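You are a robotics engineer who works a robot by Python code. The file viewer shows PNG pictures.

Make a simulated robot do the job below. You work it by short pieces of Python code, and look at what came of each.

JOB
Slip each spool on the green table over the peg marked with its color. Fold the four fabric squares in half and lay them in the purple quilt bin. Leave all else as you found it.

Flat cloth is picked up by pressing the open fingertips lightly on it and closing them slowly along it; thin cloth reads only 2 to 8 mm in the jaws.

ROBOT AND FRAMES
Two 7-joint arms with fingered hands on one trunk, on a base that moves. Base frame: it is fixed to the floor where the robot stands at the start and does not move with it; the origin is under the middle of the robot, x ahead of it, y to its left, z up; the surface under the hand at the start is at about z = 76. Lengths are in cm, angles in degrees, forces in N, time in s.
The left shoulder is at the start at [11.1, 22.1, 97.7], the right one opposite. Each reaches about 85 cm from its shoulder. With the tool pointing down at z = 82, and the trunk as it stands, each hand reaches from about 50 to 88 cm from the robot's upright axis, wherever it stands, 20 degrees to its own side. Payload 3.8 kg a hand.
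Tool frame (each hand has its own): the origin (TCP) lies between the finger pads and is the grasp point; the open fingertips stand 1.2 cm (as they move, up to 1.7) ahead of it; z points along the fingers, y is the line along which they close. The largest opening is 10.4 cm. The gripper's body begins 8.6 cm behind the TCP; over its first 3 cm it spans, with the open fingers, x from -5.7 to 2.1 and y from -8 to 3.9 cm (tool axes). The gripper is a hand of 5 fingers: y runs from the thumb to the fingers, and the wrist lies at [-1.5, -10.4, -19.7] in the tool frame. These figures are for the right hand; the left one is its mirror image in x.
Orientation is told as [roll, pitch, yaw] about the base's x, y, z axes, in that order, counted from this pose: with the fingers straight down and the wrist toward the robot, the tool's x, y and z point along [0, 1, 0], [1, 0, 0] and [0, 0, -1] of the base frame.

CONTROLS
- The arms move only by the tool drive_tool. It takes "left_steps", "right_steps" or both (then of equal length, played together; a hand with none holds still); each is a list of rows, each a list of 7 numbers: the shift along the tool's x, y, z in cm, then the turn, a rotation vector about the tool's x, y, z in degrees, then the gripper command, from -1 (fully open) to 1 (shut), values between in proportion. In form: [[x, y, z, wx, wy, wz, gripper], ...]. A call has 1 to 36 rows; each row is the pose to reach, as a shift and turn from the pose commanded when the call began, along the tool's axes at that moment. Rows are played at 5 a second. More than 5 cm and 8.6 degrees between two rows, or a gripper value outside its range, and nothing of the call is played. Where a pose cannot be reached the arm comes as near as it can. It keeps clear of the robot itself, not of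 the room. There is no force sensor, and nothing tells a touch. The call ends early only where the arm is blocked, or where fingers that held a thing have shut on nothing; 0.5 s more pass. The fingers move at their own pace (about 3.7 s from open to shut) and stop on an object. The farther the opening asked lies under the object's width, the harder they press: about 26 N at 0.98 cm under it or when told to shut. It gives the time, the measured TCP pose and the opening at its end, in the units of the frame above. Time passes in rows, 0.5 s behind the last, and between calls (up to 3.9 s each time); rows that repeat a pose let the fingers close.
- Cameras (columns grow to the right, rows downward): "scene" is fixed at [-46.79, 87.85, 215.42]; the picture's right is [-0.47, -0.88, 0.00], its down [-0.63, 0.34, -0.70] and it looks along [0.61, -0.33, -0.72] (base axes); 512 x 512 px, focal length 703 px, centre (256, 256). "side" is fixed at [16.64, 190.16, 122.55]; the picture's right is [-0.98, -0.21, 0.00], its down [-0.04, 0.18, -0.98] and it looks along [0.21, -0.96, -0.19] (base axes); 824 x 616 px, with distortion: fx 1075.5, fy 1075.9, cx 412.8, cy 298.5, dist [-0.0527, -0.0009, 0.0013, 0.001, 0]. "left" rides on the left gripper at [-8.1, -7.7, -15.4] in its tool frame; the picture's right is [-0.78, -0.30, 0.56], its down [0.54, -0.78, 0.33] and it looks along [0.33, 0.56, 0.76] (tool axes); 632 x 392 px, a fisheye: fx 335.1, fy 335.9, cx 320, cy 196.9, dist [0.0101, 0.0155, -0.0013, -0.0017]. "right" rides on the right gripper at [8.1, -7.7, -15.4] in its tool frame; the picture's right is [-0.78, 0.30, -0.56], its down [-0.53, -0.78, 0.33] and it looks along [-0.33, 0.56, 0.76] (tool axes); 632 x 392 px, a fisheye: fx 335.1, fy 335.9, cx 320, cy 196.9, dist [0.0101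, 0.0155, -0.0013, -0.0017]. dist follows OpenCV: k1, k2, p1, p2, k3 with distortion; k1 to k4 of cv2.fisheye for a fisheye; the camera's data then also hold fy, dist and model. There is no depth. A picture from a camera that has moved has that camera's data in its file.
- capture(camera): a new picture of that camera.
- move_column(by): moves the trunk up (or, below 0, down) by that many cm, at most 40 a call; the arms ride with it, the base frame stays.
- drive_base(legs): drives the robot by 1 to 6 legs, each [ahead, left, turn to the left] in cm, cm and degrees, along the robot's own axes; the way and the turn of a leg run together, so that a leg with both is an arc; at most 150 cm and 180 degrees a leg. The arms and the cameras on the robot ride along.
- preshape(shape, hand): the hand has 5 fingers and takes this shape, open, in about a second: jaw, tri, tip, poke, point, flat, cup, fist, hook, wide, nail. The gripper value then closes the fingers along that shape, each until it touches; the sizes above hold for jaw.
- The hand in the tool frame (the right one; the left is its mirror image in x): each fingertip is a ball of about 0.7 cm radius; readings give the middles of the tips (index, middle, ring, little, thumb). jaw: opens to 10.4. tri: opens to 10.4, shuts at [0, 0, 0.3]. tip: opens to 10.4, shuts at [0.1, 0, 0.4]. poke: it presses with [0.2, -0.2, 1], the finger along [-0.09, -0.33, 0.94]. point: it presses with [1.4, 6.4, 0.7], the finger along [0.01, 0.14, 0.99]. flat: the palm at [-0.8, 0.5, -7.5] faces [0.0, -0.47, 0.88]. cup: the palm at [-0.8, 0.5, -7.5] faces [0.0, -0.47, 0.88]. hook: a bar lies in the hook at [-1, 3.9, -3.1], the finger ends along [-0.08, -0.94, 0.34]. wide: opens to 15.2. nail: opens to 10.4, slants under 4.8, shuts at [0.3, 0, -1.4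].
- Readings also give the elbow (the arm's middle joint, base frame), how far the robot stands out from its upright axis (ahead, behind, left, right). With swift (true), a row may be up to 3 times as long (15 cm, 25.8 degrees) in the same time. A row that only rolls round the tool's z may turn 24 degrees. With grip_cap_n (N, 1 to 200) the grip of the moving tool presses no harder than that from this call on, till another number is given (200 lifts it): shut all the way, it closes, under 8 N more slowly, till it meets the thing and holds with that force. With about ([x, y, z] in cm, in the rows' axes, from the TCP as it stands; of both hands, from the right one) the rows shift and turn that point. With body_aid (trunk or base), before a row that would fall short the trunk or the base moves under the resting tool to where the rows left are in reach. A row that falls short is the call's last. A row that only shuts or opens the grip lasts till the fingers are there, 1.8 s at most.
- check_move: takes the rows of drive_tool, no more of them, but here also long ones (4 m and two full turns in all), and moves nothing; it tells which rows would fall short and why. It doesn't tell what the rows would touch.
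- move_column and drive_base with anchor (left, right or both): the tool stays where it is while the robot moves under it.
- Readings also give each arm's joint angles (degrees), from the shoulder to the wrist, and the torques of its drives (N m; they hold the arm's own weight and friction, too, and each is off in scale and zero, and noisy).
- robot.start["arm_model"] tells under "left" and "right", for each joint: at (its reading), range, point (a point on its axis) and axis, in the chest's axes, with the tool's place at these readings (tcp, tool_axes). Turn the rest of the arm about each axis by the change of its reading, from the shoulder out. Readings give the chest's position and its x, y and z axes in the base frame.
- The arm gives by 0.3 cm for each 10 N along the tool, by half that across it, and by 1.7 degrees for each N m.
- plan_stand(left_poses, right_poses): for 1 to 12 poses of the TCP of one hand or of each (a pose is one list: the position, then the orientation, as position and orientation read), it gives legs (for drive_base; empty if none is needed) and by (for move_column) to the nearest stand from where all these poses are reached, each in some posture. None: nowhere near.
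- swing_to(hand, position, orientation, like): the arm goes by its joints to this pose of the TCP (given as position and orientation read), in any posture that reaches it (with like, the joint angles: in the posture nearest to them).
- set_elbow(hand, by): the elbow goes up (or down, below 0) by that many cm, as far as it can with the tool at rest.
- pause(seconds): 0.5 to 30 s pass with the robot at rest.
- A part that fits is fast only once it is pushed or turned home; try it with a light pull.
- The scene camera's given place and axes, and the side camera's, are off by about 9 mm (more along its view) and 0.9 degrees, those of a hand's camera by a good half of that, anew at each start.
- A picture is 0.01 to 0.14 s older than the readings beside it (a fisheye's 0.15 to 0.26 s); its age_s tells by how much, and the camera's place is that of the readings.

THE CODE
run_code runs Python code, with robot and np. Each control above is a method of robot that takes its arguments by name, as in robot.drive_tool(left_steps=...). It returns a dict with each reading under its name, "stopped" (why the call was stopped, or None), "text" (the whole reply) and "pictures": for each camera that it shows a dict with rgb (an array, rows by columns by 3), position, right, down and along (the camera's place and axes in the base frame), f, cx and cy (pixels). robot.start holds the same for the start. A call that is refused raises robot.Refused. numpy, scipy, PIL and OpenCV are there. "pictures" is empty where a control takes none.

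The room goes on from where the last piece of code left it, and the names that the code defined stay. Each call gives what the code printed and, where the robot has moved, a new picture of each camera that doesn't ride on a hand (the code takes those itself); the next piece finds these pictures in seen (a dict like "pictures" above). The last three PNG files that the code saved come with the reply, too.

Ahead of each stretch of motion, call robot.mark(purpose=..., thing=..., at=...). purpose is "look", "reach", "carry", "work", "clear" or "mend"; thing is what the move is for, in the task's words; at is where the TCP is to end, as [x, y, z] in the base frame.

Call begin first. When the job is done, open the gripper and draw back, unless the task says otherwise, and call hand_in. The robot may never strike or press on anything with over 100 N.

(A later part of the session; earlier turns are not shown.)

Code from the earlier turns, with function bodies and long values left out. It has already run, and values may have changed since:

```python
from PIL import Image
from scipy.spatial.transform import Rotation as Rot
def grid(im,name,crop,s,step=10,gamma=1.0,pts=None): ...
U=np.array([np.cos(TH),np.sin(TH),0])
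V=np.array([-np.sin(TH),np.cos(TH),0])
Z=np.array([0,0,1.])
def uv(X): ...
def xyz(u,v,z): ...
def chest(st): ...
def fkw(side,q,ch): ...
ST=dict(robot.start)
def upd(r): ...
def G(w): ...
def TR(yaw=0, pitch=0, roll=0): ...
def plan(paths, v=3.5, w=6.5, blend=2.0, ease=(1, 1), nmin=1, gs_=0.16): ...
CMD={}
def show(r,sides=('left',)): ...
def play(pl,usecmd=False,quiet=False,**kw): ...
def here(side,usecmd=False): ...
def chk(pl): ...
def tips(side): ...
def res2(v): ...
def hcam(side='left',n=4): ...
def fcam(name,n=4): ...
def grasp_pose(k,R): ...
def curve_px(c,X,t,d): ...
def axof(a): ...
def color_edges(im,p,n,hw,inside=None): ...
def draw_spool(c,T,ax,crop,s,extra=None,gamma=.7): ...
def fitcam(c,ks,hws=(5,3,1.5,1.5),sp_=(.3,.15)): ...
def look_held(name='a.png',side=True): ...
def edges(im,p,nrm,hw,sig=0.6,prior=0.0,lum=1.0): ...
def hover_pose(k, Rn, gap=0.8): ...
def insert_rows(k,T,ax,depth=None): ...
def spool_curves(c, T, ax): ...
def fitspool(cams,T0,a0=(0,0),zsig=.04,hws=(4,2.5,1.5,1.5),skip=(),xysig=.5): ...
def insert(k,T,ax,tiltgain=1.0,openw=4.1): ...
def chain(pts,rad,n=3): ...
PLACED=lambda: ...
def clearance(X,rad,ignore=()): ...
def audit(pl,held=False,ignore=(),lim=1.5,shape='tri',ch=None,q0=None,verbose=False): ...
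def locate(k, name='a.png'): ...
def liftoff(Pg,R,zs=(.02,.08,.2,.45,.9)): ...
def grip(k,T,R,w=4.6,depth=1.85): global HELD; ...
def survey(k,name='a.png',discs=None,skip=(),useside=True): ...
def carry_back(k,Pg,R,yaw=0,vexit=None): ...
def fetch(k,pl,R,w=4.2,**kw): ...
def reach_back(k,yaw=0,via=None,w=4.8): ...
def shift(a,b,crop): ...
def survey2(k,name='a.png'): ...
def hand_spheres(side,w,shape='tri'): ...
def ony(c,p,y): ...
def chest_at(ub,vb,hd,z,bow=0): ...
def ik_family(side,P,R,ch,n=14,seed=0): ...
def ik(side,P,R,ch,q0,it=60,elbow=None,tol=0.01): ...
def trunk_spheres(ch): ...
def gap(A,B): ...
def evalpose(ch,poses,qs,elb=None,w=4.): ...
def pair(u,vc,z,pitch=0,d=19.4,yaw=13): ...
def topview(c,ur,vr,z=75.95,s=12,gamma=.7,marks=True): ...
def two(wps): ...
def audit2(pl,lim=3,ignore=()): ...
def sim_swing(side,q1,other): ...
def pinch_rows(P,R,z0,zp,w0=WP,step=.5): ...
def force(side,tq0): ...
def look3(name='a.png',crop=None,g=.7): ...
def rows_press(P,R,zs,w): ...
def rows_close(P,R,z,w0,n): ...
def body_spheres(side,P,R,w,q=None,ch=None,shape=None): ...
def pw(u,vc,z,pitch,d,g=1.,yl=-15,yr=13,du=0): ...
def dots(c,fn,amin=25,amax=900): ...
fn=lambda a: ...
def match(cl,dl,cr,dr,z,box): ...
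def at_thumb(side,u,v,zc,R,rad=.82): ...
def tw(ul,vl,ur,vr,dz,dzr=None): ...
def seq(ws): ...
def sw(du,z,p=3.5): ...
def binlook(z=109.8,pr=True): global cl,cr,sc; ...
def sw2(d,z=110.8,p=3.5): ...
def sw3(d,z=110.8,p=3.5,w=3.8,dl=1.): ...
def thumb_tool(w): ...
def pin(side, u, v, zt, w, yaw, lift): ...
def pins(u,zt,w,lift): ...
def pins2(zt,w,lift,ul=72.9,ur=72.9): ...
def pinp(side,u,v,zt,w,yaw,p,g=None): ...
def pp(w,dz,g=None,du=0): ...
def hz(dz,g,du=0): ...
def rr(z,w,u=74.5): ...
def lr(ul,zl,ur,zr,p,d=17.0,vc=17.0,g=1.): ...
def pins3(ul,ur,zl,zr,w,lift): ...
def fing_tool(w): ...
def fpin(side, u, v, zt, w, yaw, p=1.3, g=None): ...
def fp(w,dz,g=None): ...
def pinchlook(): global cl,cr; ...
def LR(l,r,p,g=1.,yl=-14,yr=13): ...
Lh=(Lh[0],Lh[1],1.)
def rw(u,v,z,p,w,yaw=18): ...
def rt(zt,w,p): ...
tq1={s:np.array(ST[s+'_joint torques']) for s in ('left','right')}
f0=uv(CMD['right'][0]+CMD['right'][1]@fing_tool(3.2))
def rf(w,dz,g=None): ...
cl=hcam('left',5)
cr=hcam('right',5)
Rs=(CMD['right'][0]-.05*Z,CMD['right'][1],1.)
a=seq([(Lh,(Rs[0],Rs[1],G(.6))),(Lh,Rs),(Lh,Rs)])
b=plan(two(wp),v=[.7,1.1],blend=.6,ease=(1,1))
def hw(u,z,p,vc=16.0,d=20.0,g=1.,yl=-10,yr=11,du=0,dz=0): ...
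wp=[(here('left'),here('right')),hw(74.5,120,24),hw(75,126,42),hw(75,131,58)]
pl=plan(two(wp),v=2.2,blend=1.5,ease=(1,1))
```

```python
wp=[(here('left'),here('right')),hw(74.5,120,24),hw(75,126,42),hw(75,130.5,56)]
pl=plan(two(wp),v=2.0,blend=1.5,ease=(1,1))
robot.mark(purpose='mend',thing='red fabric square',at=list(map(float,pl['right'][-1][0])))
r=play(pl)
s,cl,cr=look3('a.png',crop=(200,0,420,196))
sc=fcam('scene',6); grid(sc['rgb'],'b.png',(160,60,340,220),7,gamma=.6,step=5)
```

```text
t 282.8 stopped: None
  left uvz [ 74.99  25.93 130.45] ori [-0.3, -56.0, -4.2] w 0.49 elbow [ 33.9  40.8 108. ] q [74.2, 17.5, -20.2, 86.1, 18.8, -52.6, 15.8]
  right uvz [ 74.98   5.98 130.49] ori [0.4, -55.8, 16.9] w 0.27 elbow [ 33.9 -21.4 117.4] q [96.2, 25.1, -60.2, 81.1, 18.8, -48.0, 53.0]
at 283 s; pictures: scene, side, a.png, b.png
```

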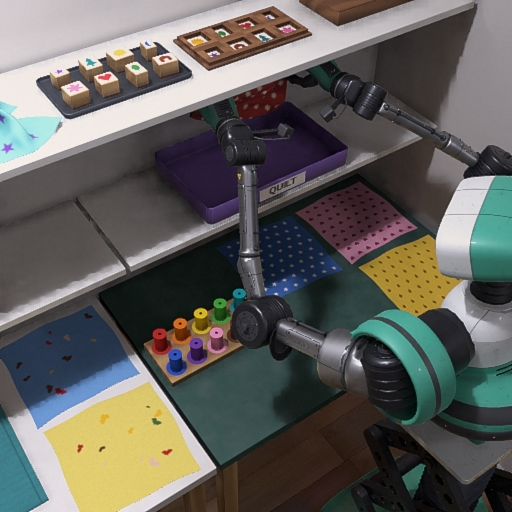

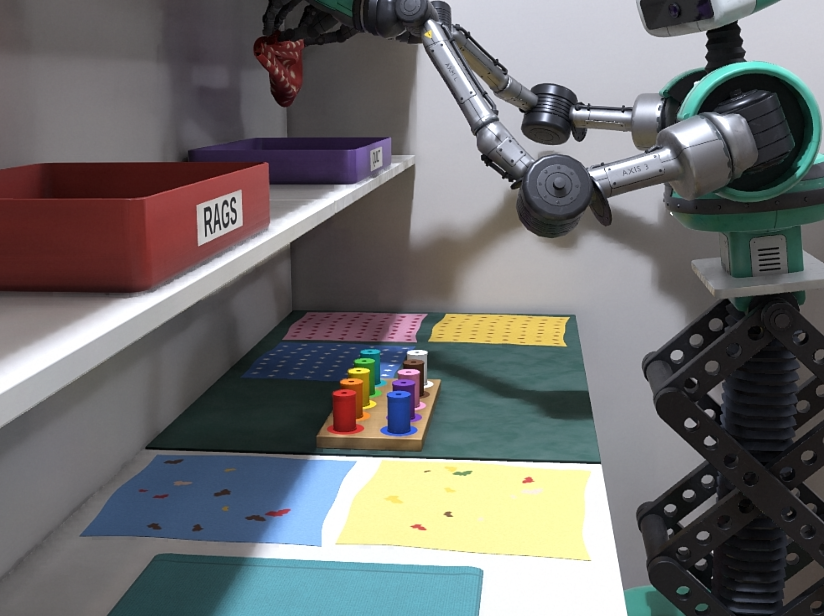

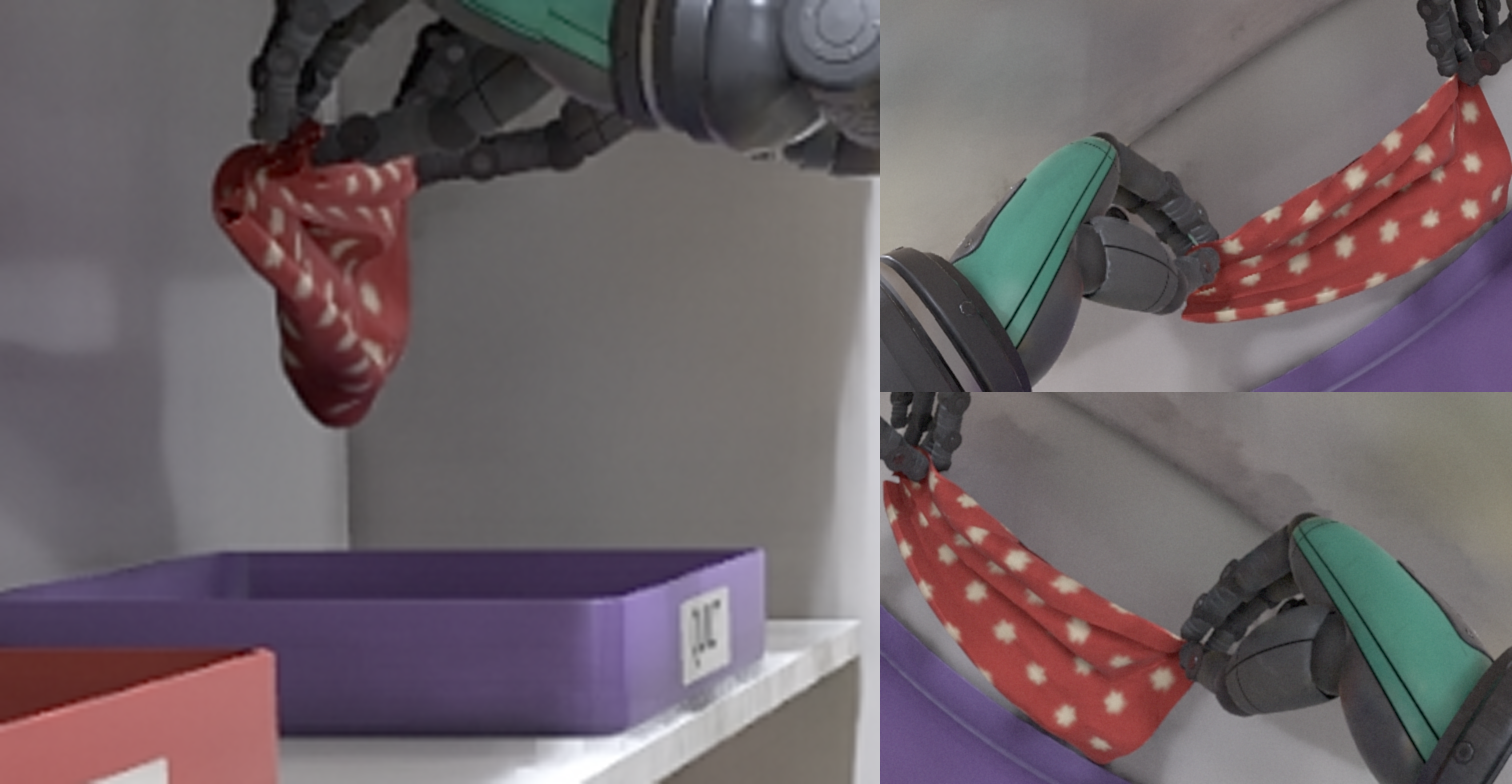

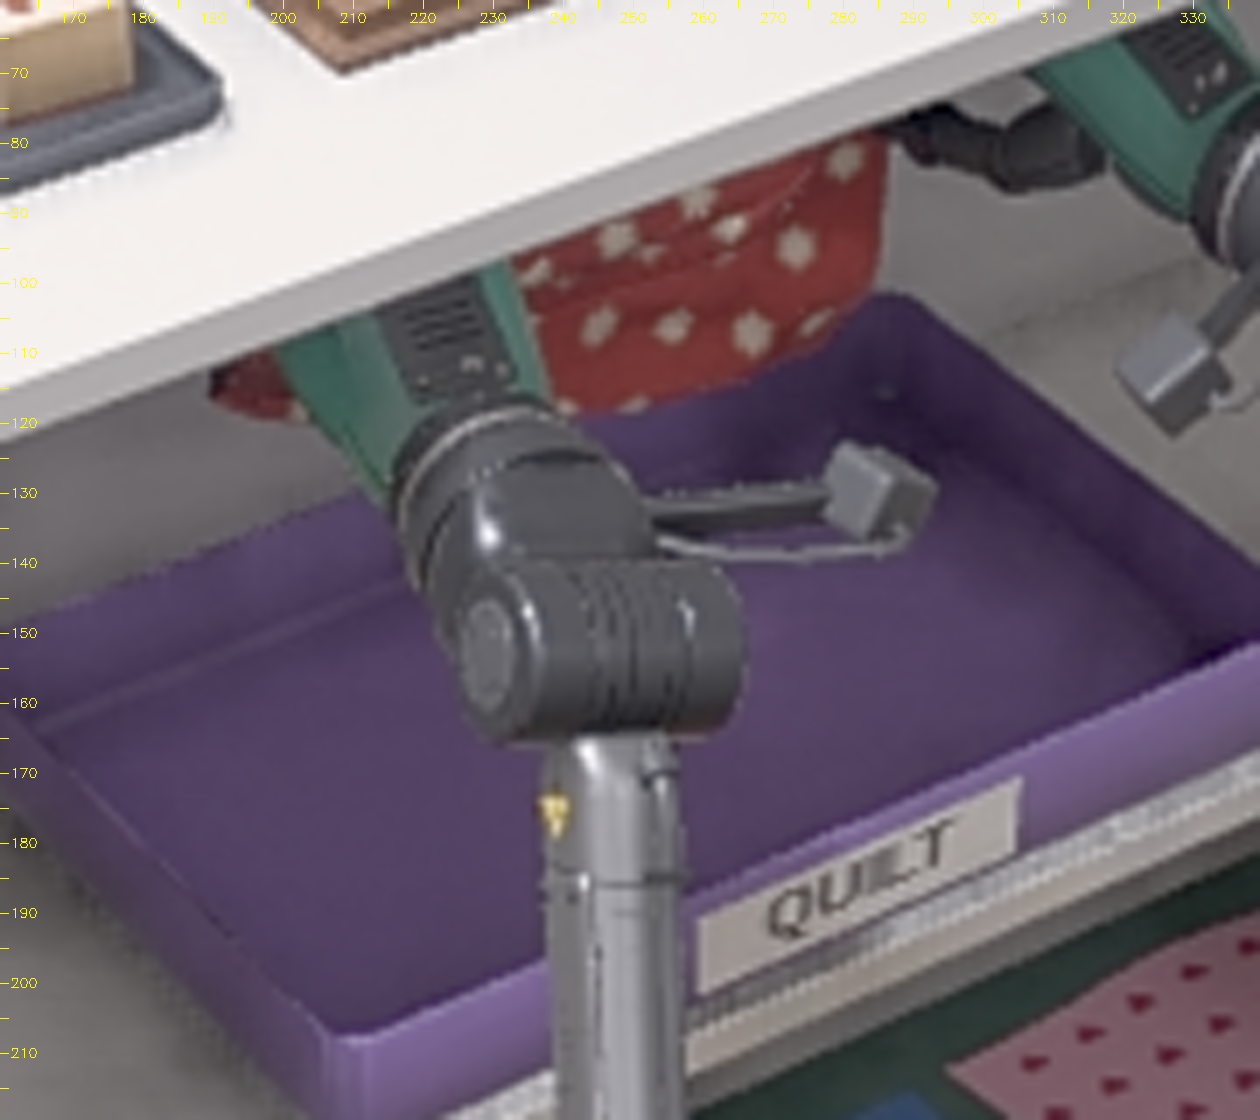

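```python
show({'time_s':ST.get('time_s'),'stopped':None},('left','right'))
s=fcam('side',12); cl=hcam('left',8); cr=hcam('right',8)
grid(s['rgb'],'a.png',(240,20,330,120),12,gamma=.6,step=5)
grid(cl['rgb'],'b.png',(290,50,632,340),4,gamma=.7,step=10)
grid(cr['rgb'],'c.png',(0,50,340,385),4,gamma=.7,step=10)
```

```text
t 282.8 stopped: None
  left uvz [ 74.99  25.93 130.45] ori [-0.3, -56.0, -4.2] w 0.49 elbow [ 33.9  40.8 108. ] q [74.2, 17.5, -20.2, 86.1, 18.8, -52.6, 15.8]
  right uvz [ 74.98   5.98 130.49] ori [0.4, -55.8, 16.9] w 0.27 elbow [ 33.9 -21.4 117.4] q [96.2, 25.1, -60.2, 81.1, 18.8, -48.0, 53.0]
at 283 s; pictures: a.png, b.png, c.png
```

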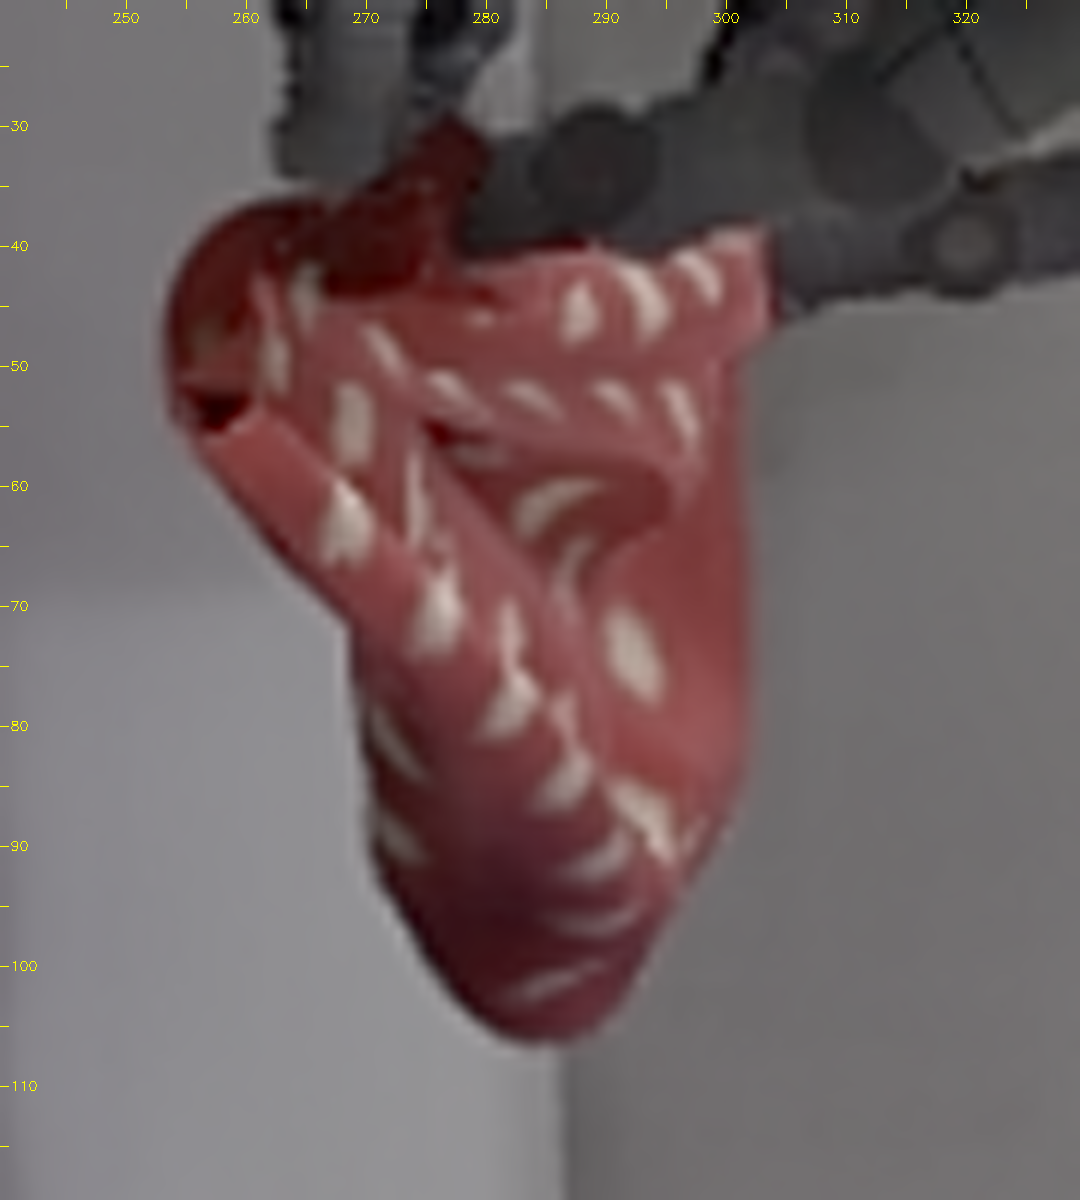

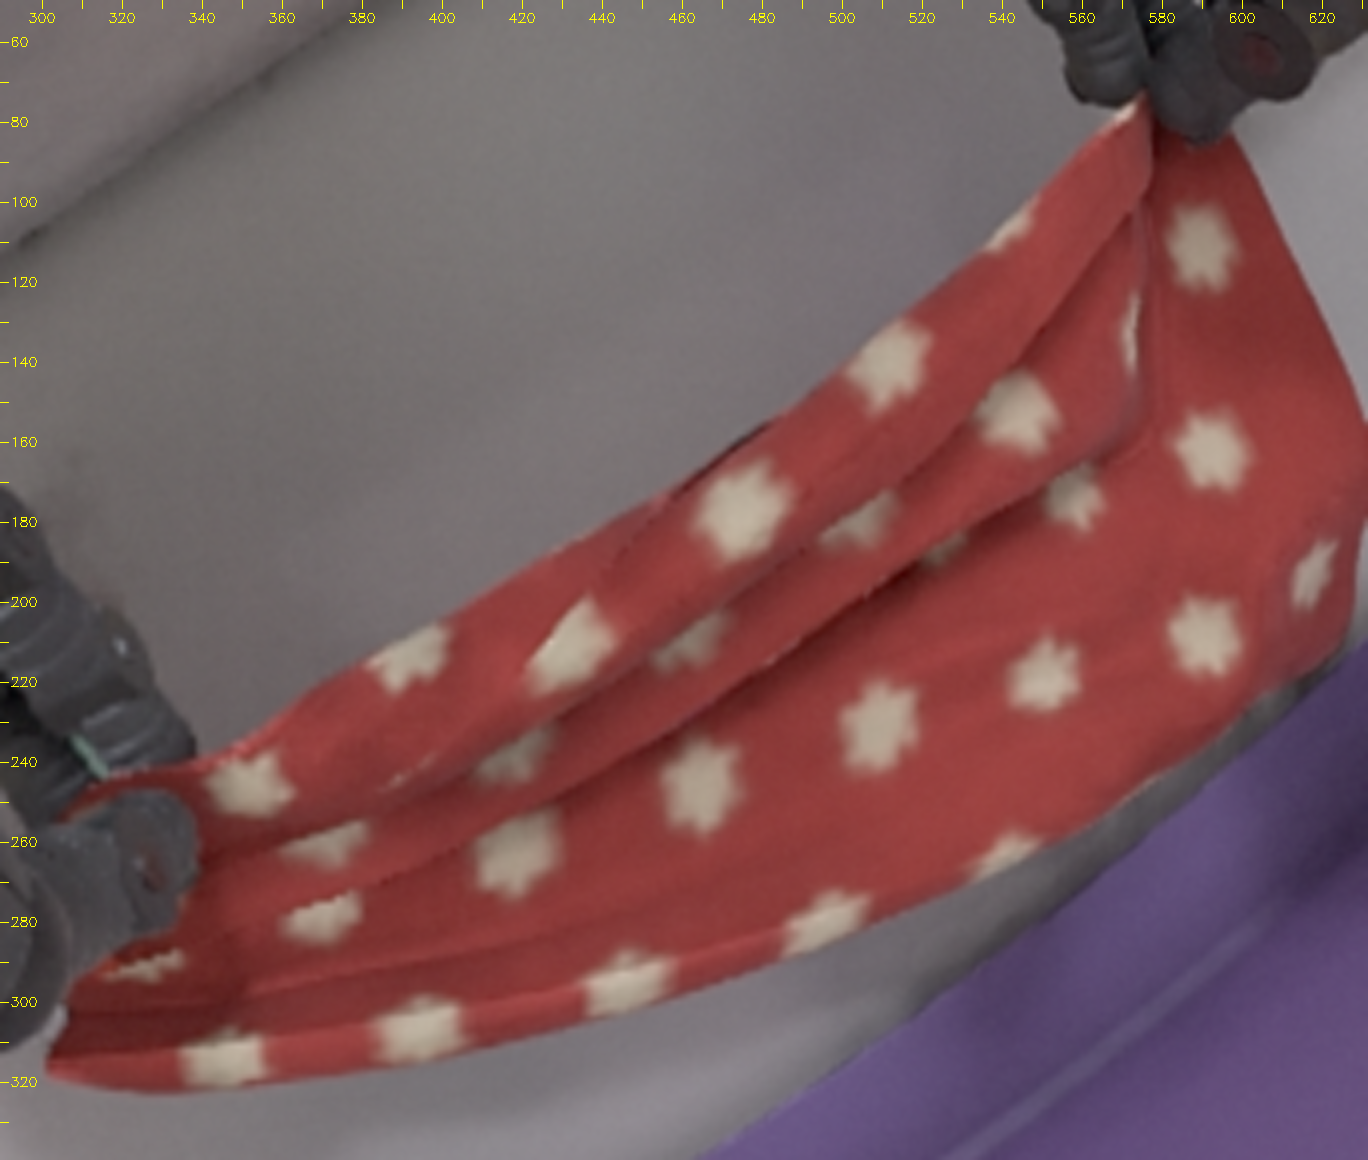

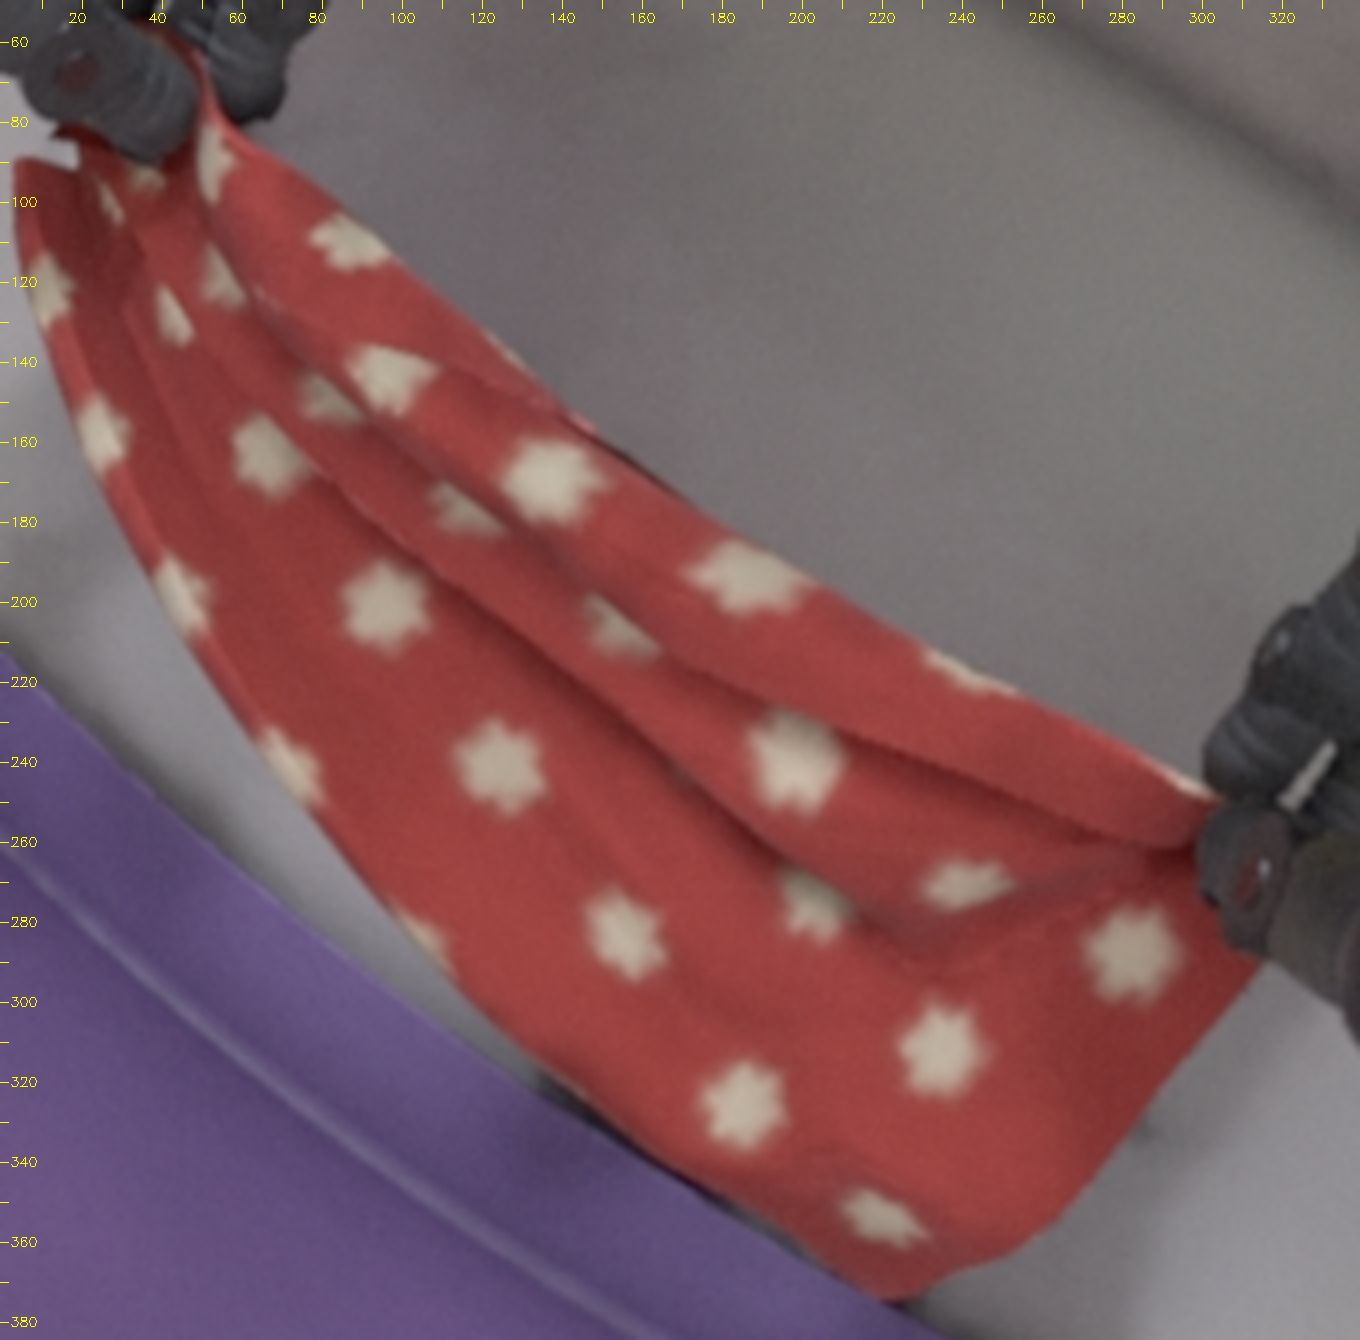

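```python
am=robot.start['arm_model']
for s_ in ('left','right'): print(s_,am[s_]['range'])
ch=chest(ST); print('shoulder',uv(fkw('right',ST['right_joint angles'],ch)[2][1]).round(1))
```

```text
left [[-66.0, 170.0], [-23.0, 147.0], [-147.0, 147.0], [2.0, 144.0], [-164.0, 164.0], [-115.0, 115.0], [-172.0, 172.0]]
right [[-66.0, 170.0], [-23.0, 147.0], [-147.0, 147.0], [2.0, 144.0], [-164.0, 164.0], [-115.0, 115.0], [-172.0, 172.0]]
shoulder [  6.5 -11.1 116.4]
at 283 s; pictures: none, as the robot has not moved
```

```python
robot.mark(purpose='mend',thing='red fabric square',at=list(map(float,xyz(49,4,121))))
r=upd(robot.set_elbow(hand='right',by=-10)); show(r,('left','right'))
wp=[(here('left'),here('right')),hw(66,129.5,50,15.5),hw(56,126,40,14.6),hw(49,121.5,32,14)]
pl=plan(two(wp),v=2.6,blend=3,ease=(1,1)); audit2(pl,5); print(chk(pl))
```

```text
t 284.8 stopped: None
  left uvz [ 74.98  25.9  130.43] ori [-0.3, -56.0, -4.2] w 0.49 elbow [ 33.9  40.8 108. ] q [74.2, 17.5, -20.3, 86.1, 18.8, -52.7, 15.8]
  right uvz [ 74.99   5.96 130.47] ori [0.3, -56.3, 16.8] w 0.27 elbow [ 34.4  -9.2 107.6] q [74.1, -2.2, -17.1, 81.2, 2.0, -53.5, 13.9]
12 rows; ik err 0.0 {'l:upper': (3.3, 0), 'r:upper': (3.2, 0), 'arms': (4.8, 11)}
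   left q min [  63.   18.  -20.   89.   19. -110.   17.] max [ 73.  24. -17. 136.  29. -55.  31.] elbow end [ 31.  44. 104.]
   right q min [  61.   -2.  -23.   84.    2. -113.   14.] max [ 73.   7. -17. 133.  12. -57.  25.] elbow end [ 32. -14. 102.]
every row is in reach
at 285 s; pictures: scene, side
```

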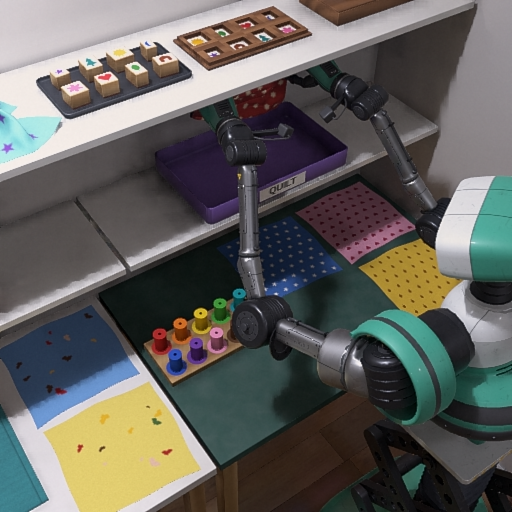

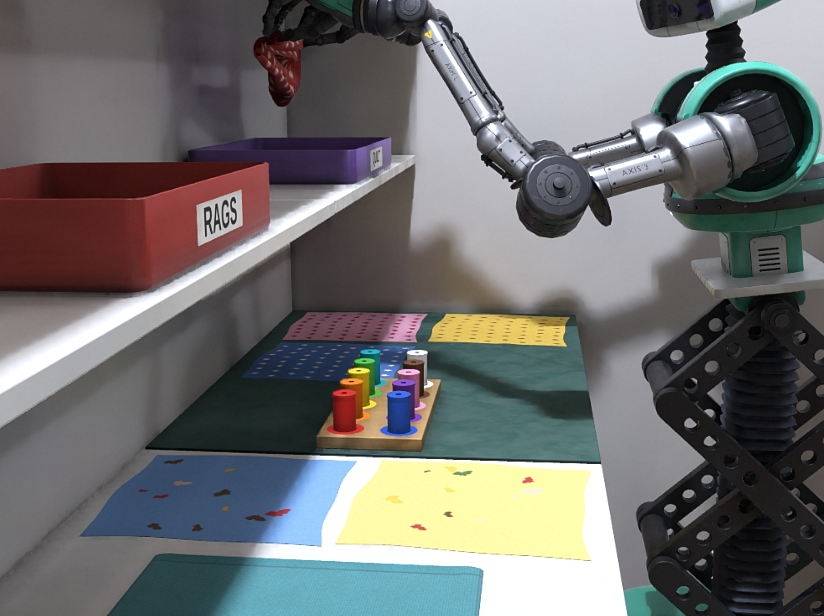

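```python
wp=[(here('left'),here('right')),hw(65,129,56,15.3),hw(55.5,126,52,14.4),hw(51.5,119,44,13.6),hw(50.5,115,38,13.2)]
pl=plan(two(wp),v=2.6,blend=2.5,ease=(1,1)); audit2(pl,5); print(chk(pl))
def HS(psi,tilt=0,roll=0):
    # left handshake: fingers forward, yawed psi (deg, + left), tipped down by tilt
    f=np.cos(np.radians(psi))*U+np.sin(np.radians(psi))*V; R=np.stack([-Z,np.cross(f,-Z),f],1)
    return R@Rot.from_euler('y',tilt,degrees=True).as_matrix()@Rot.from_euler('z',roll,degrees=True).as_matrix()
ch=chest(ST); qe,_=ik('left',*pl['left'][-1][:2],ch,ST['left_joint angles'])
for psi in (0,-30,-60,-90):
    for tilt in (0,25):
        q,e=ik('left',xyz(50,8,93),HS(psi,tilt),ch,qe,it=150); print(psi,tilt,q.round(0),round(e,2),uv(fkw('left',q,ch)[2][3]).round(0),HS(psi,tilt)[:,2].round(2))
```

```text
14 rows; ik err 0.0 {'l:upper': (3.4, 0), 'r:upper': (3.4, 0)}
   left q min [ 43.  18. -20.  90.  16. -92.  17.] max [ 73.  28. -16. 143.  18. -54.  31.] elbow end [25. 46. 97.]
   right q min [ 41.  -2. -22.  85.  -1. -96.  14.] max [ 72.   5. -17. 140.   2. -56.  16.] elbow end [ 25. -13.  94.]
every row is in reach
0 0 [ 14. -12. -55.  86. -91. -93. 170.] 0.0 [12. 25. 89.] [0.99 0.1  0.  ]
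0 25 [  29.   -8.  -62.   95.  -60. -113.  148.] 0.0 [19. 26. 90.] [ 0.9   0.09 -0.42]
-30 0 [ -4.  -1. -43. 110. -88. -49. 164.] 0.0 [ 3. 31. 87.] [ 0.91 -0.41  0.  ]
-30 25 [ 22.  11. -59. 118. -46. -87. 136.] 0.0 [16. 36. 89.] [ 0.83 -0.37 -0.42]
-60 0 [-16. -15. -16. 118.  44. -18.  27.] 0.0 [-1. 25. 90.] [ 0.59 -0.81  0.  ]
-60 25 [-13. -22. -20. 127.  -4. -45.  51.] 0.0 [ 0. 22. 90.] [ 0.53 -0.73 -0.42]
-90 0 [  1. -18.   3. 108.  66. -61.  12.] 0.0 [ 7. 24. 88.] [ 0.1  -0.99  0.  ]
-90 25 [  6.  -8.  -7. 118.  40. -65.  29.] 0.01 [ 9. 29. 87.] [ 0.09 -0.9  -0.42]
at 285 s; pictures: scene, side
```

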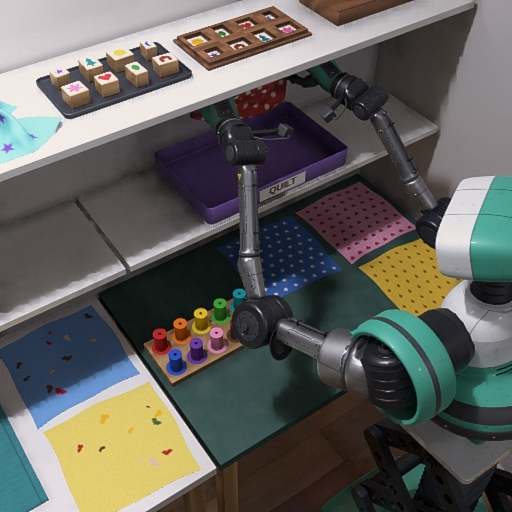

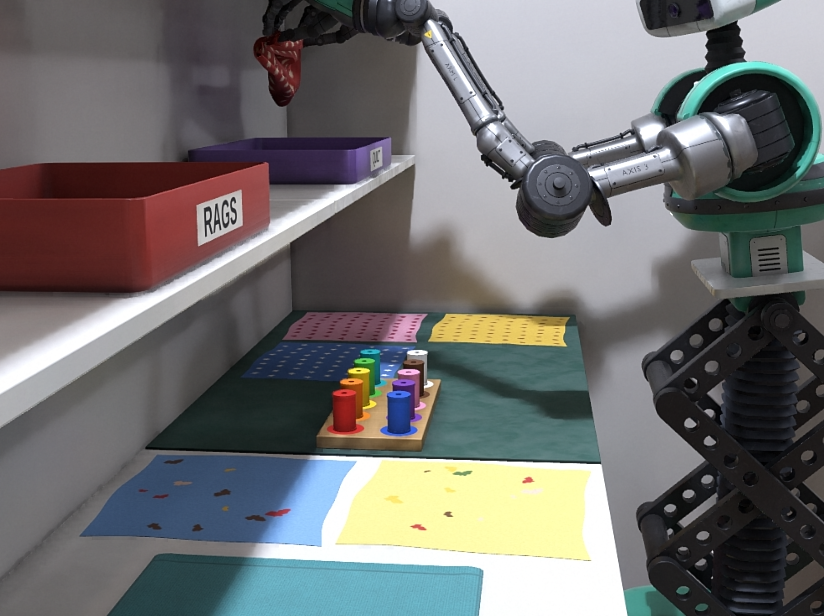

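```python
wp=[(here('left'),here('right')),hw(65,129,55,15.3),hw(55.5,126,46,14.4),hw(53.5,120,36,13.6),hw(53.5,115,28,13.2)]
pl=plan(two(wp),v=2.6,blend=2.5,ease=(1,1)); audit2(pl,5); print(chk(pl))
r=play(pl)
s,cl,cr=look3('a.png',crop=(330,100,550,296))
sc=fcam('scene',6); grid(sc['rgb'],'b.png',(220,120,400,280),7,gamma=.6,step=5)
```

```text
14 rows; ik err 0.0 {'l:upper': (3.4, 0), 'r:upper': (3.4, 0), 'arms': (4.5, 13)}
   left q min [ 54.  18. -20.  89.  17. -99.  17.] max [ 73.  25. -17. 132.  24. -55.  29.] elbow end [ 28.  44. 100.]
   right q min [  50.   -2.  -19.   85.    1. -104.   14.] max [ 73.   2. -17. 129.   5. -56.  15.] elbow end [ 28. -11.  97.]
every row is in reach
t 288.1 stopped: None
  left uvz [ 53.52  23.16 115.03] ori [0.1, -27.9, -4.0] w 0.48 elbow [ 28.5  44.4 100. ] q [54.0, 24.8, -20.2, 130.9, 23.6, -99.7, 29.3]
  right uvz [ 53.39   3.14 115.09] ori [-0.1, -27.6, 17.0] w 0.27 elbow [ 29.7 -18.6 100.1] q [56.7, 17.2, -26.0, 128.2, 17.7, -101.6, 29.6]
at 289 s; pictures: scene, side, a.png, b.png
```

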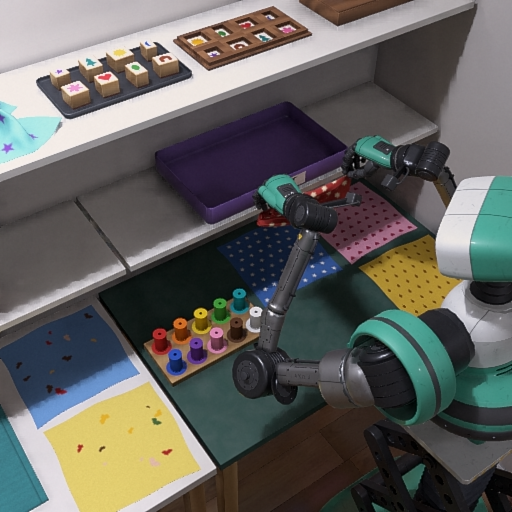

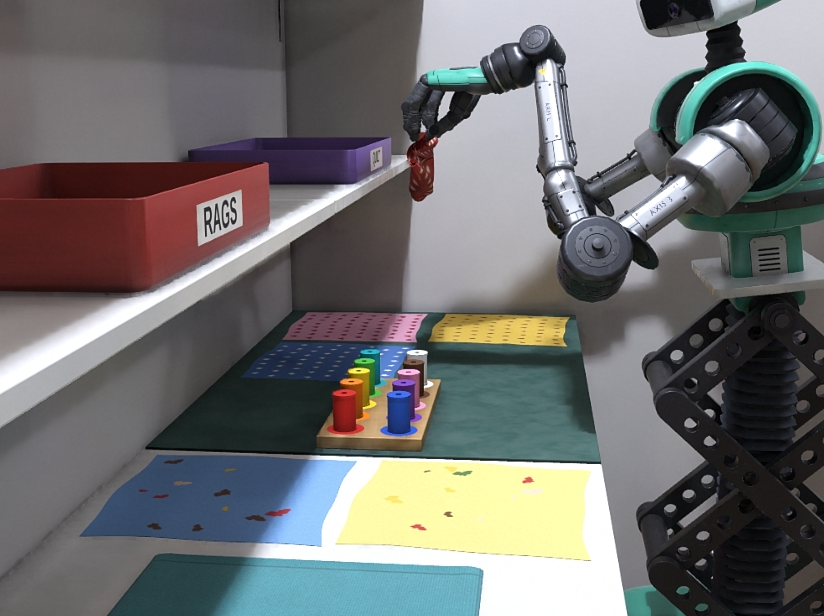

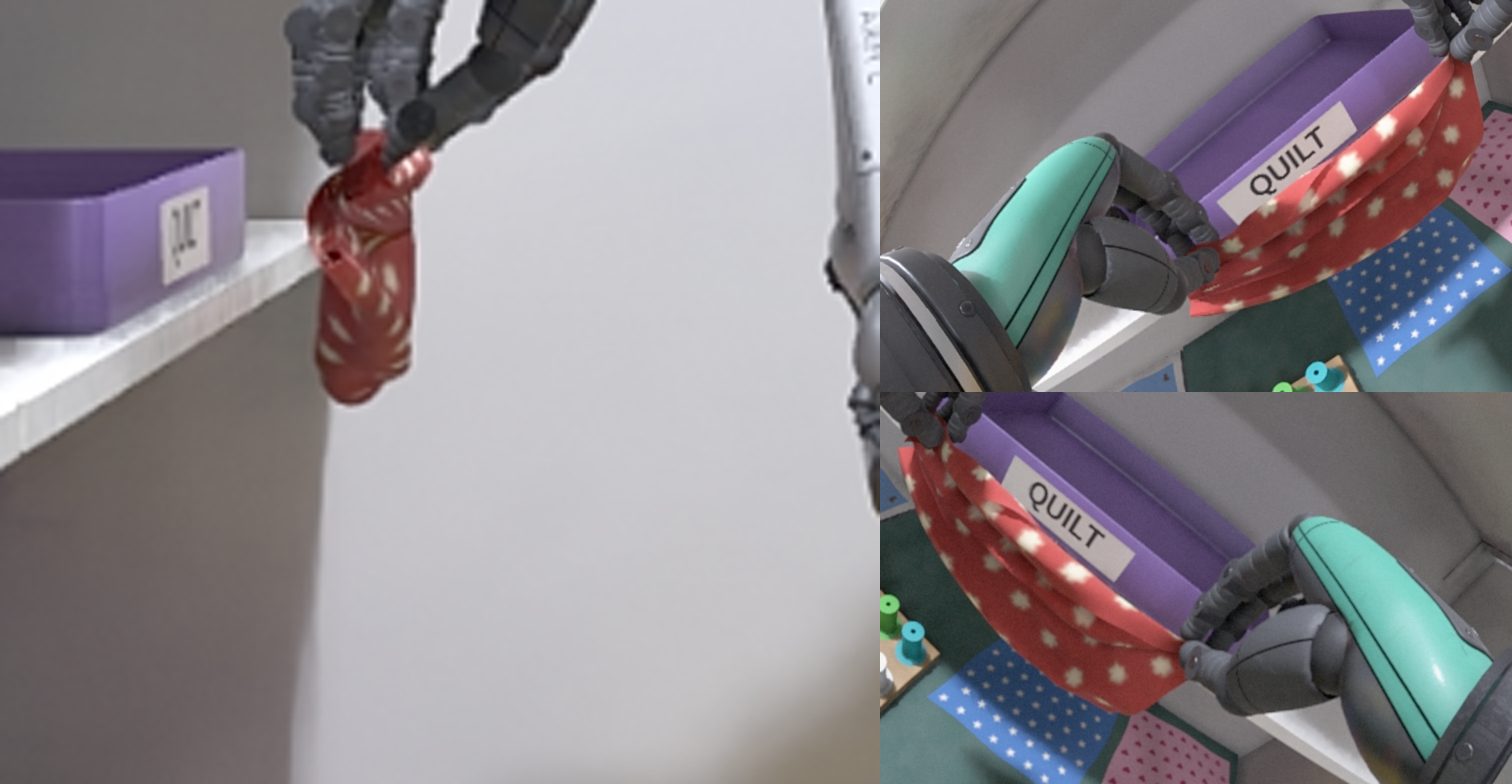

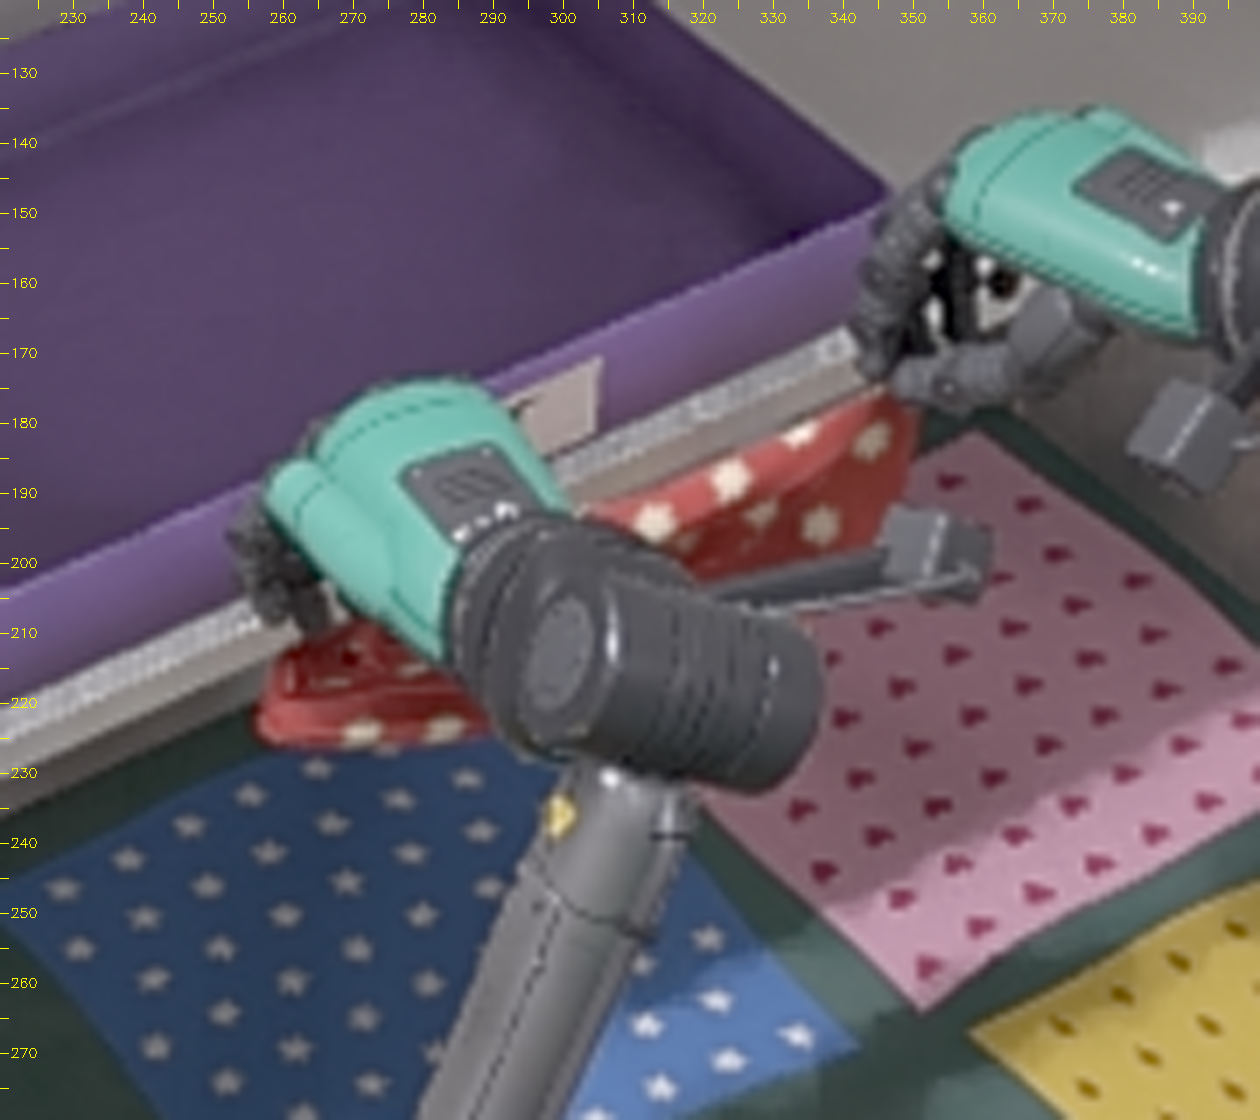

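```python
import inspect
s,cl,cr=look3('a.png'); sc=fcam('scene',4)
Image.fromarray(np.clip(sc['rgb'],0,255).astype(np.uint8)).resize((1024,1024),Image.BICUBIC).save('b.png')
Image.fromarray(np.clip(s['rgb'],0,255).astype(np.uint8)).resize((1236,924),Image.BICUBIC).save('c.png')
```

```text
at 289 s; pictures: a.png, b.png, c.png
```

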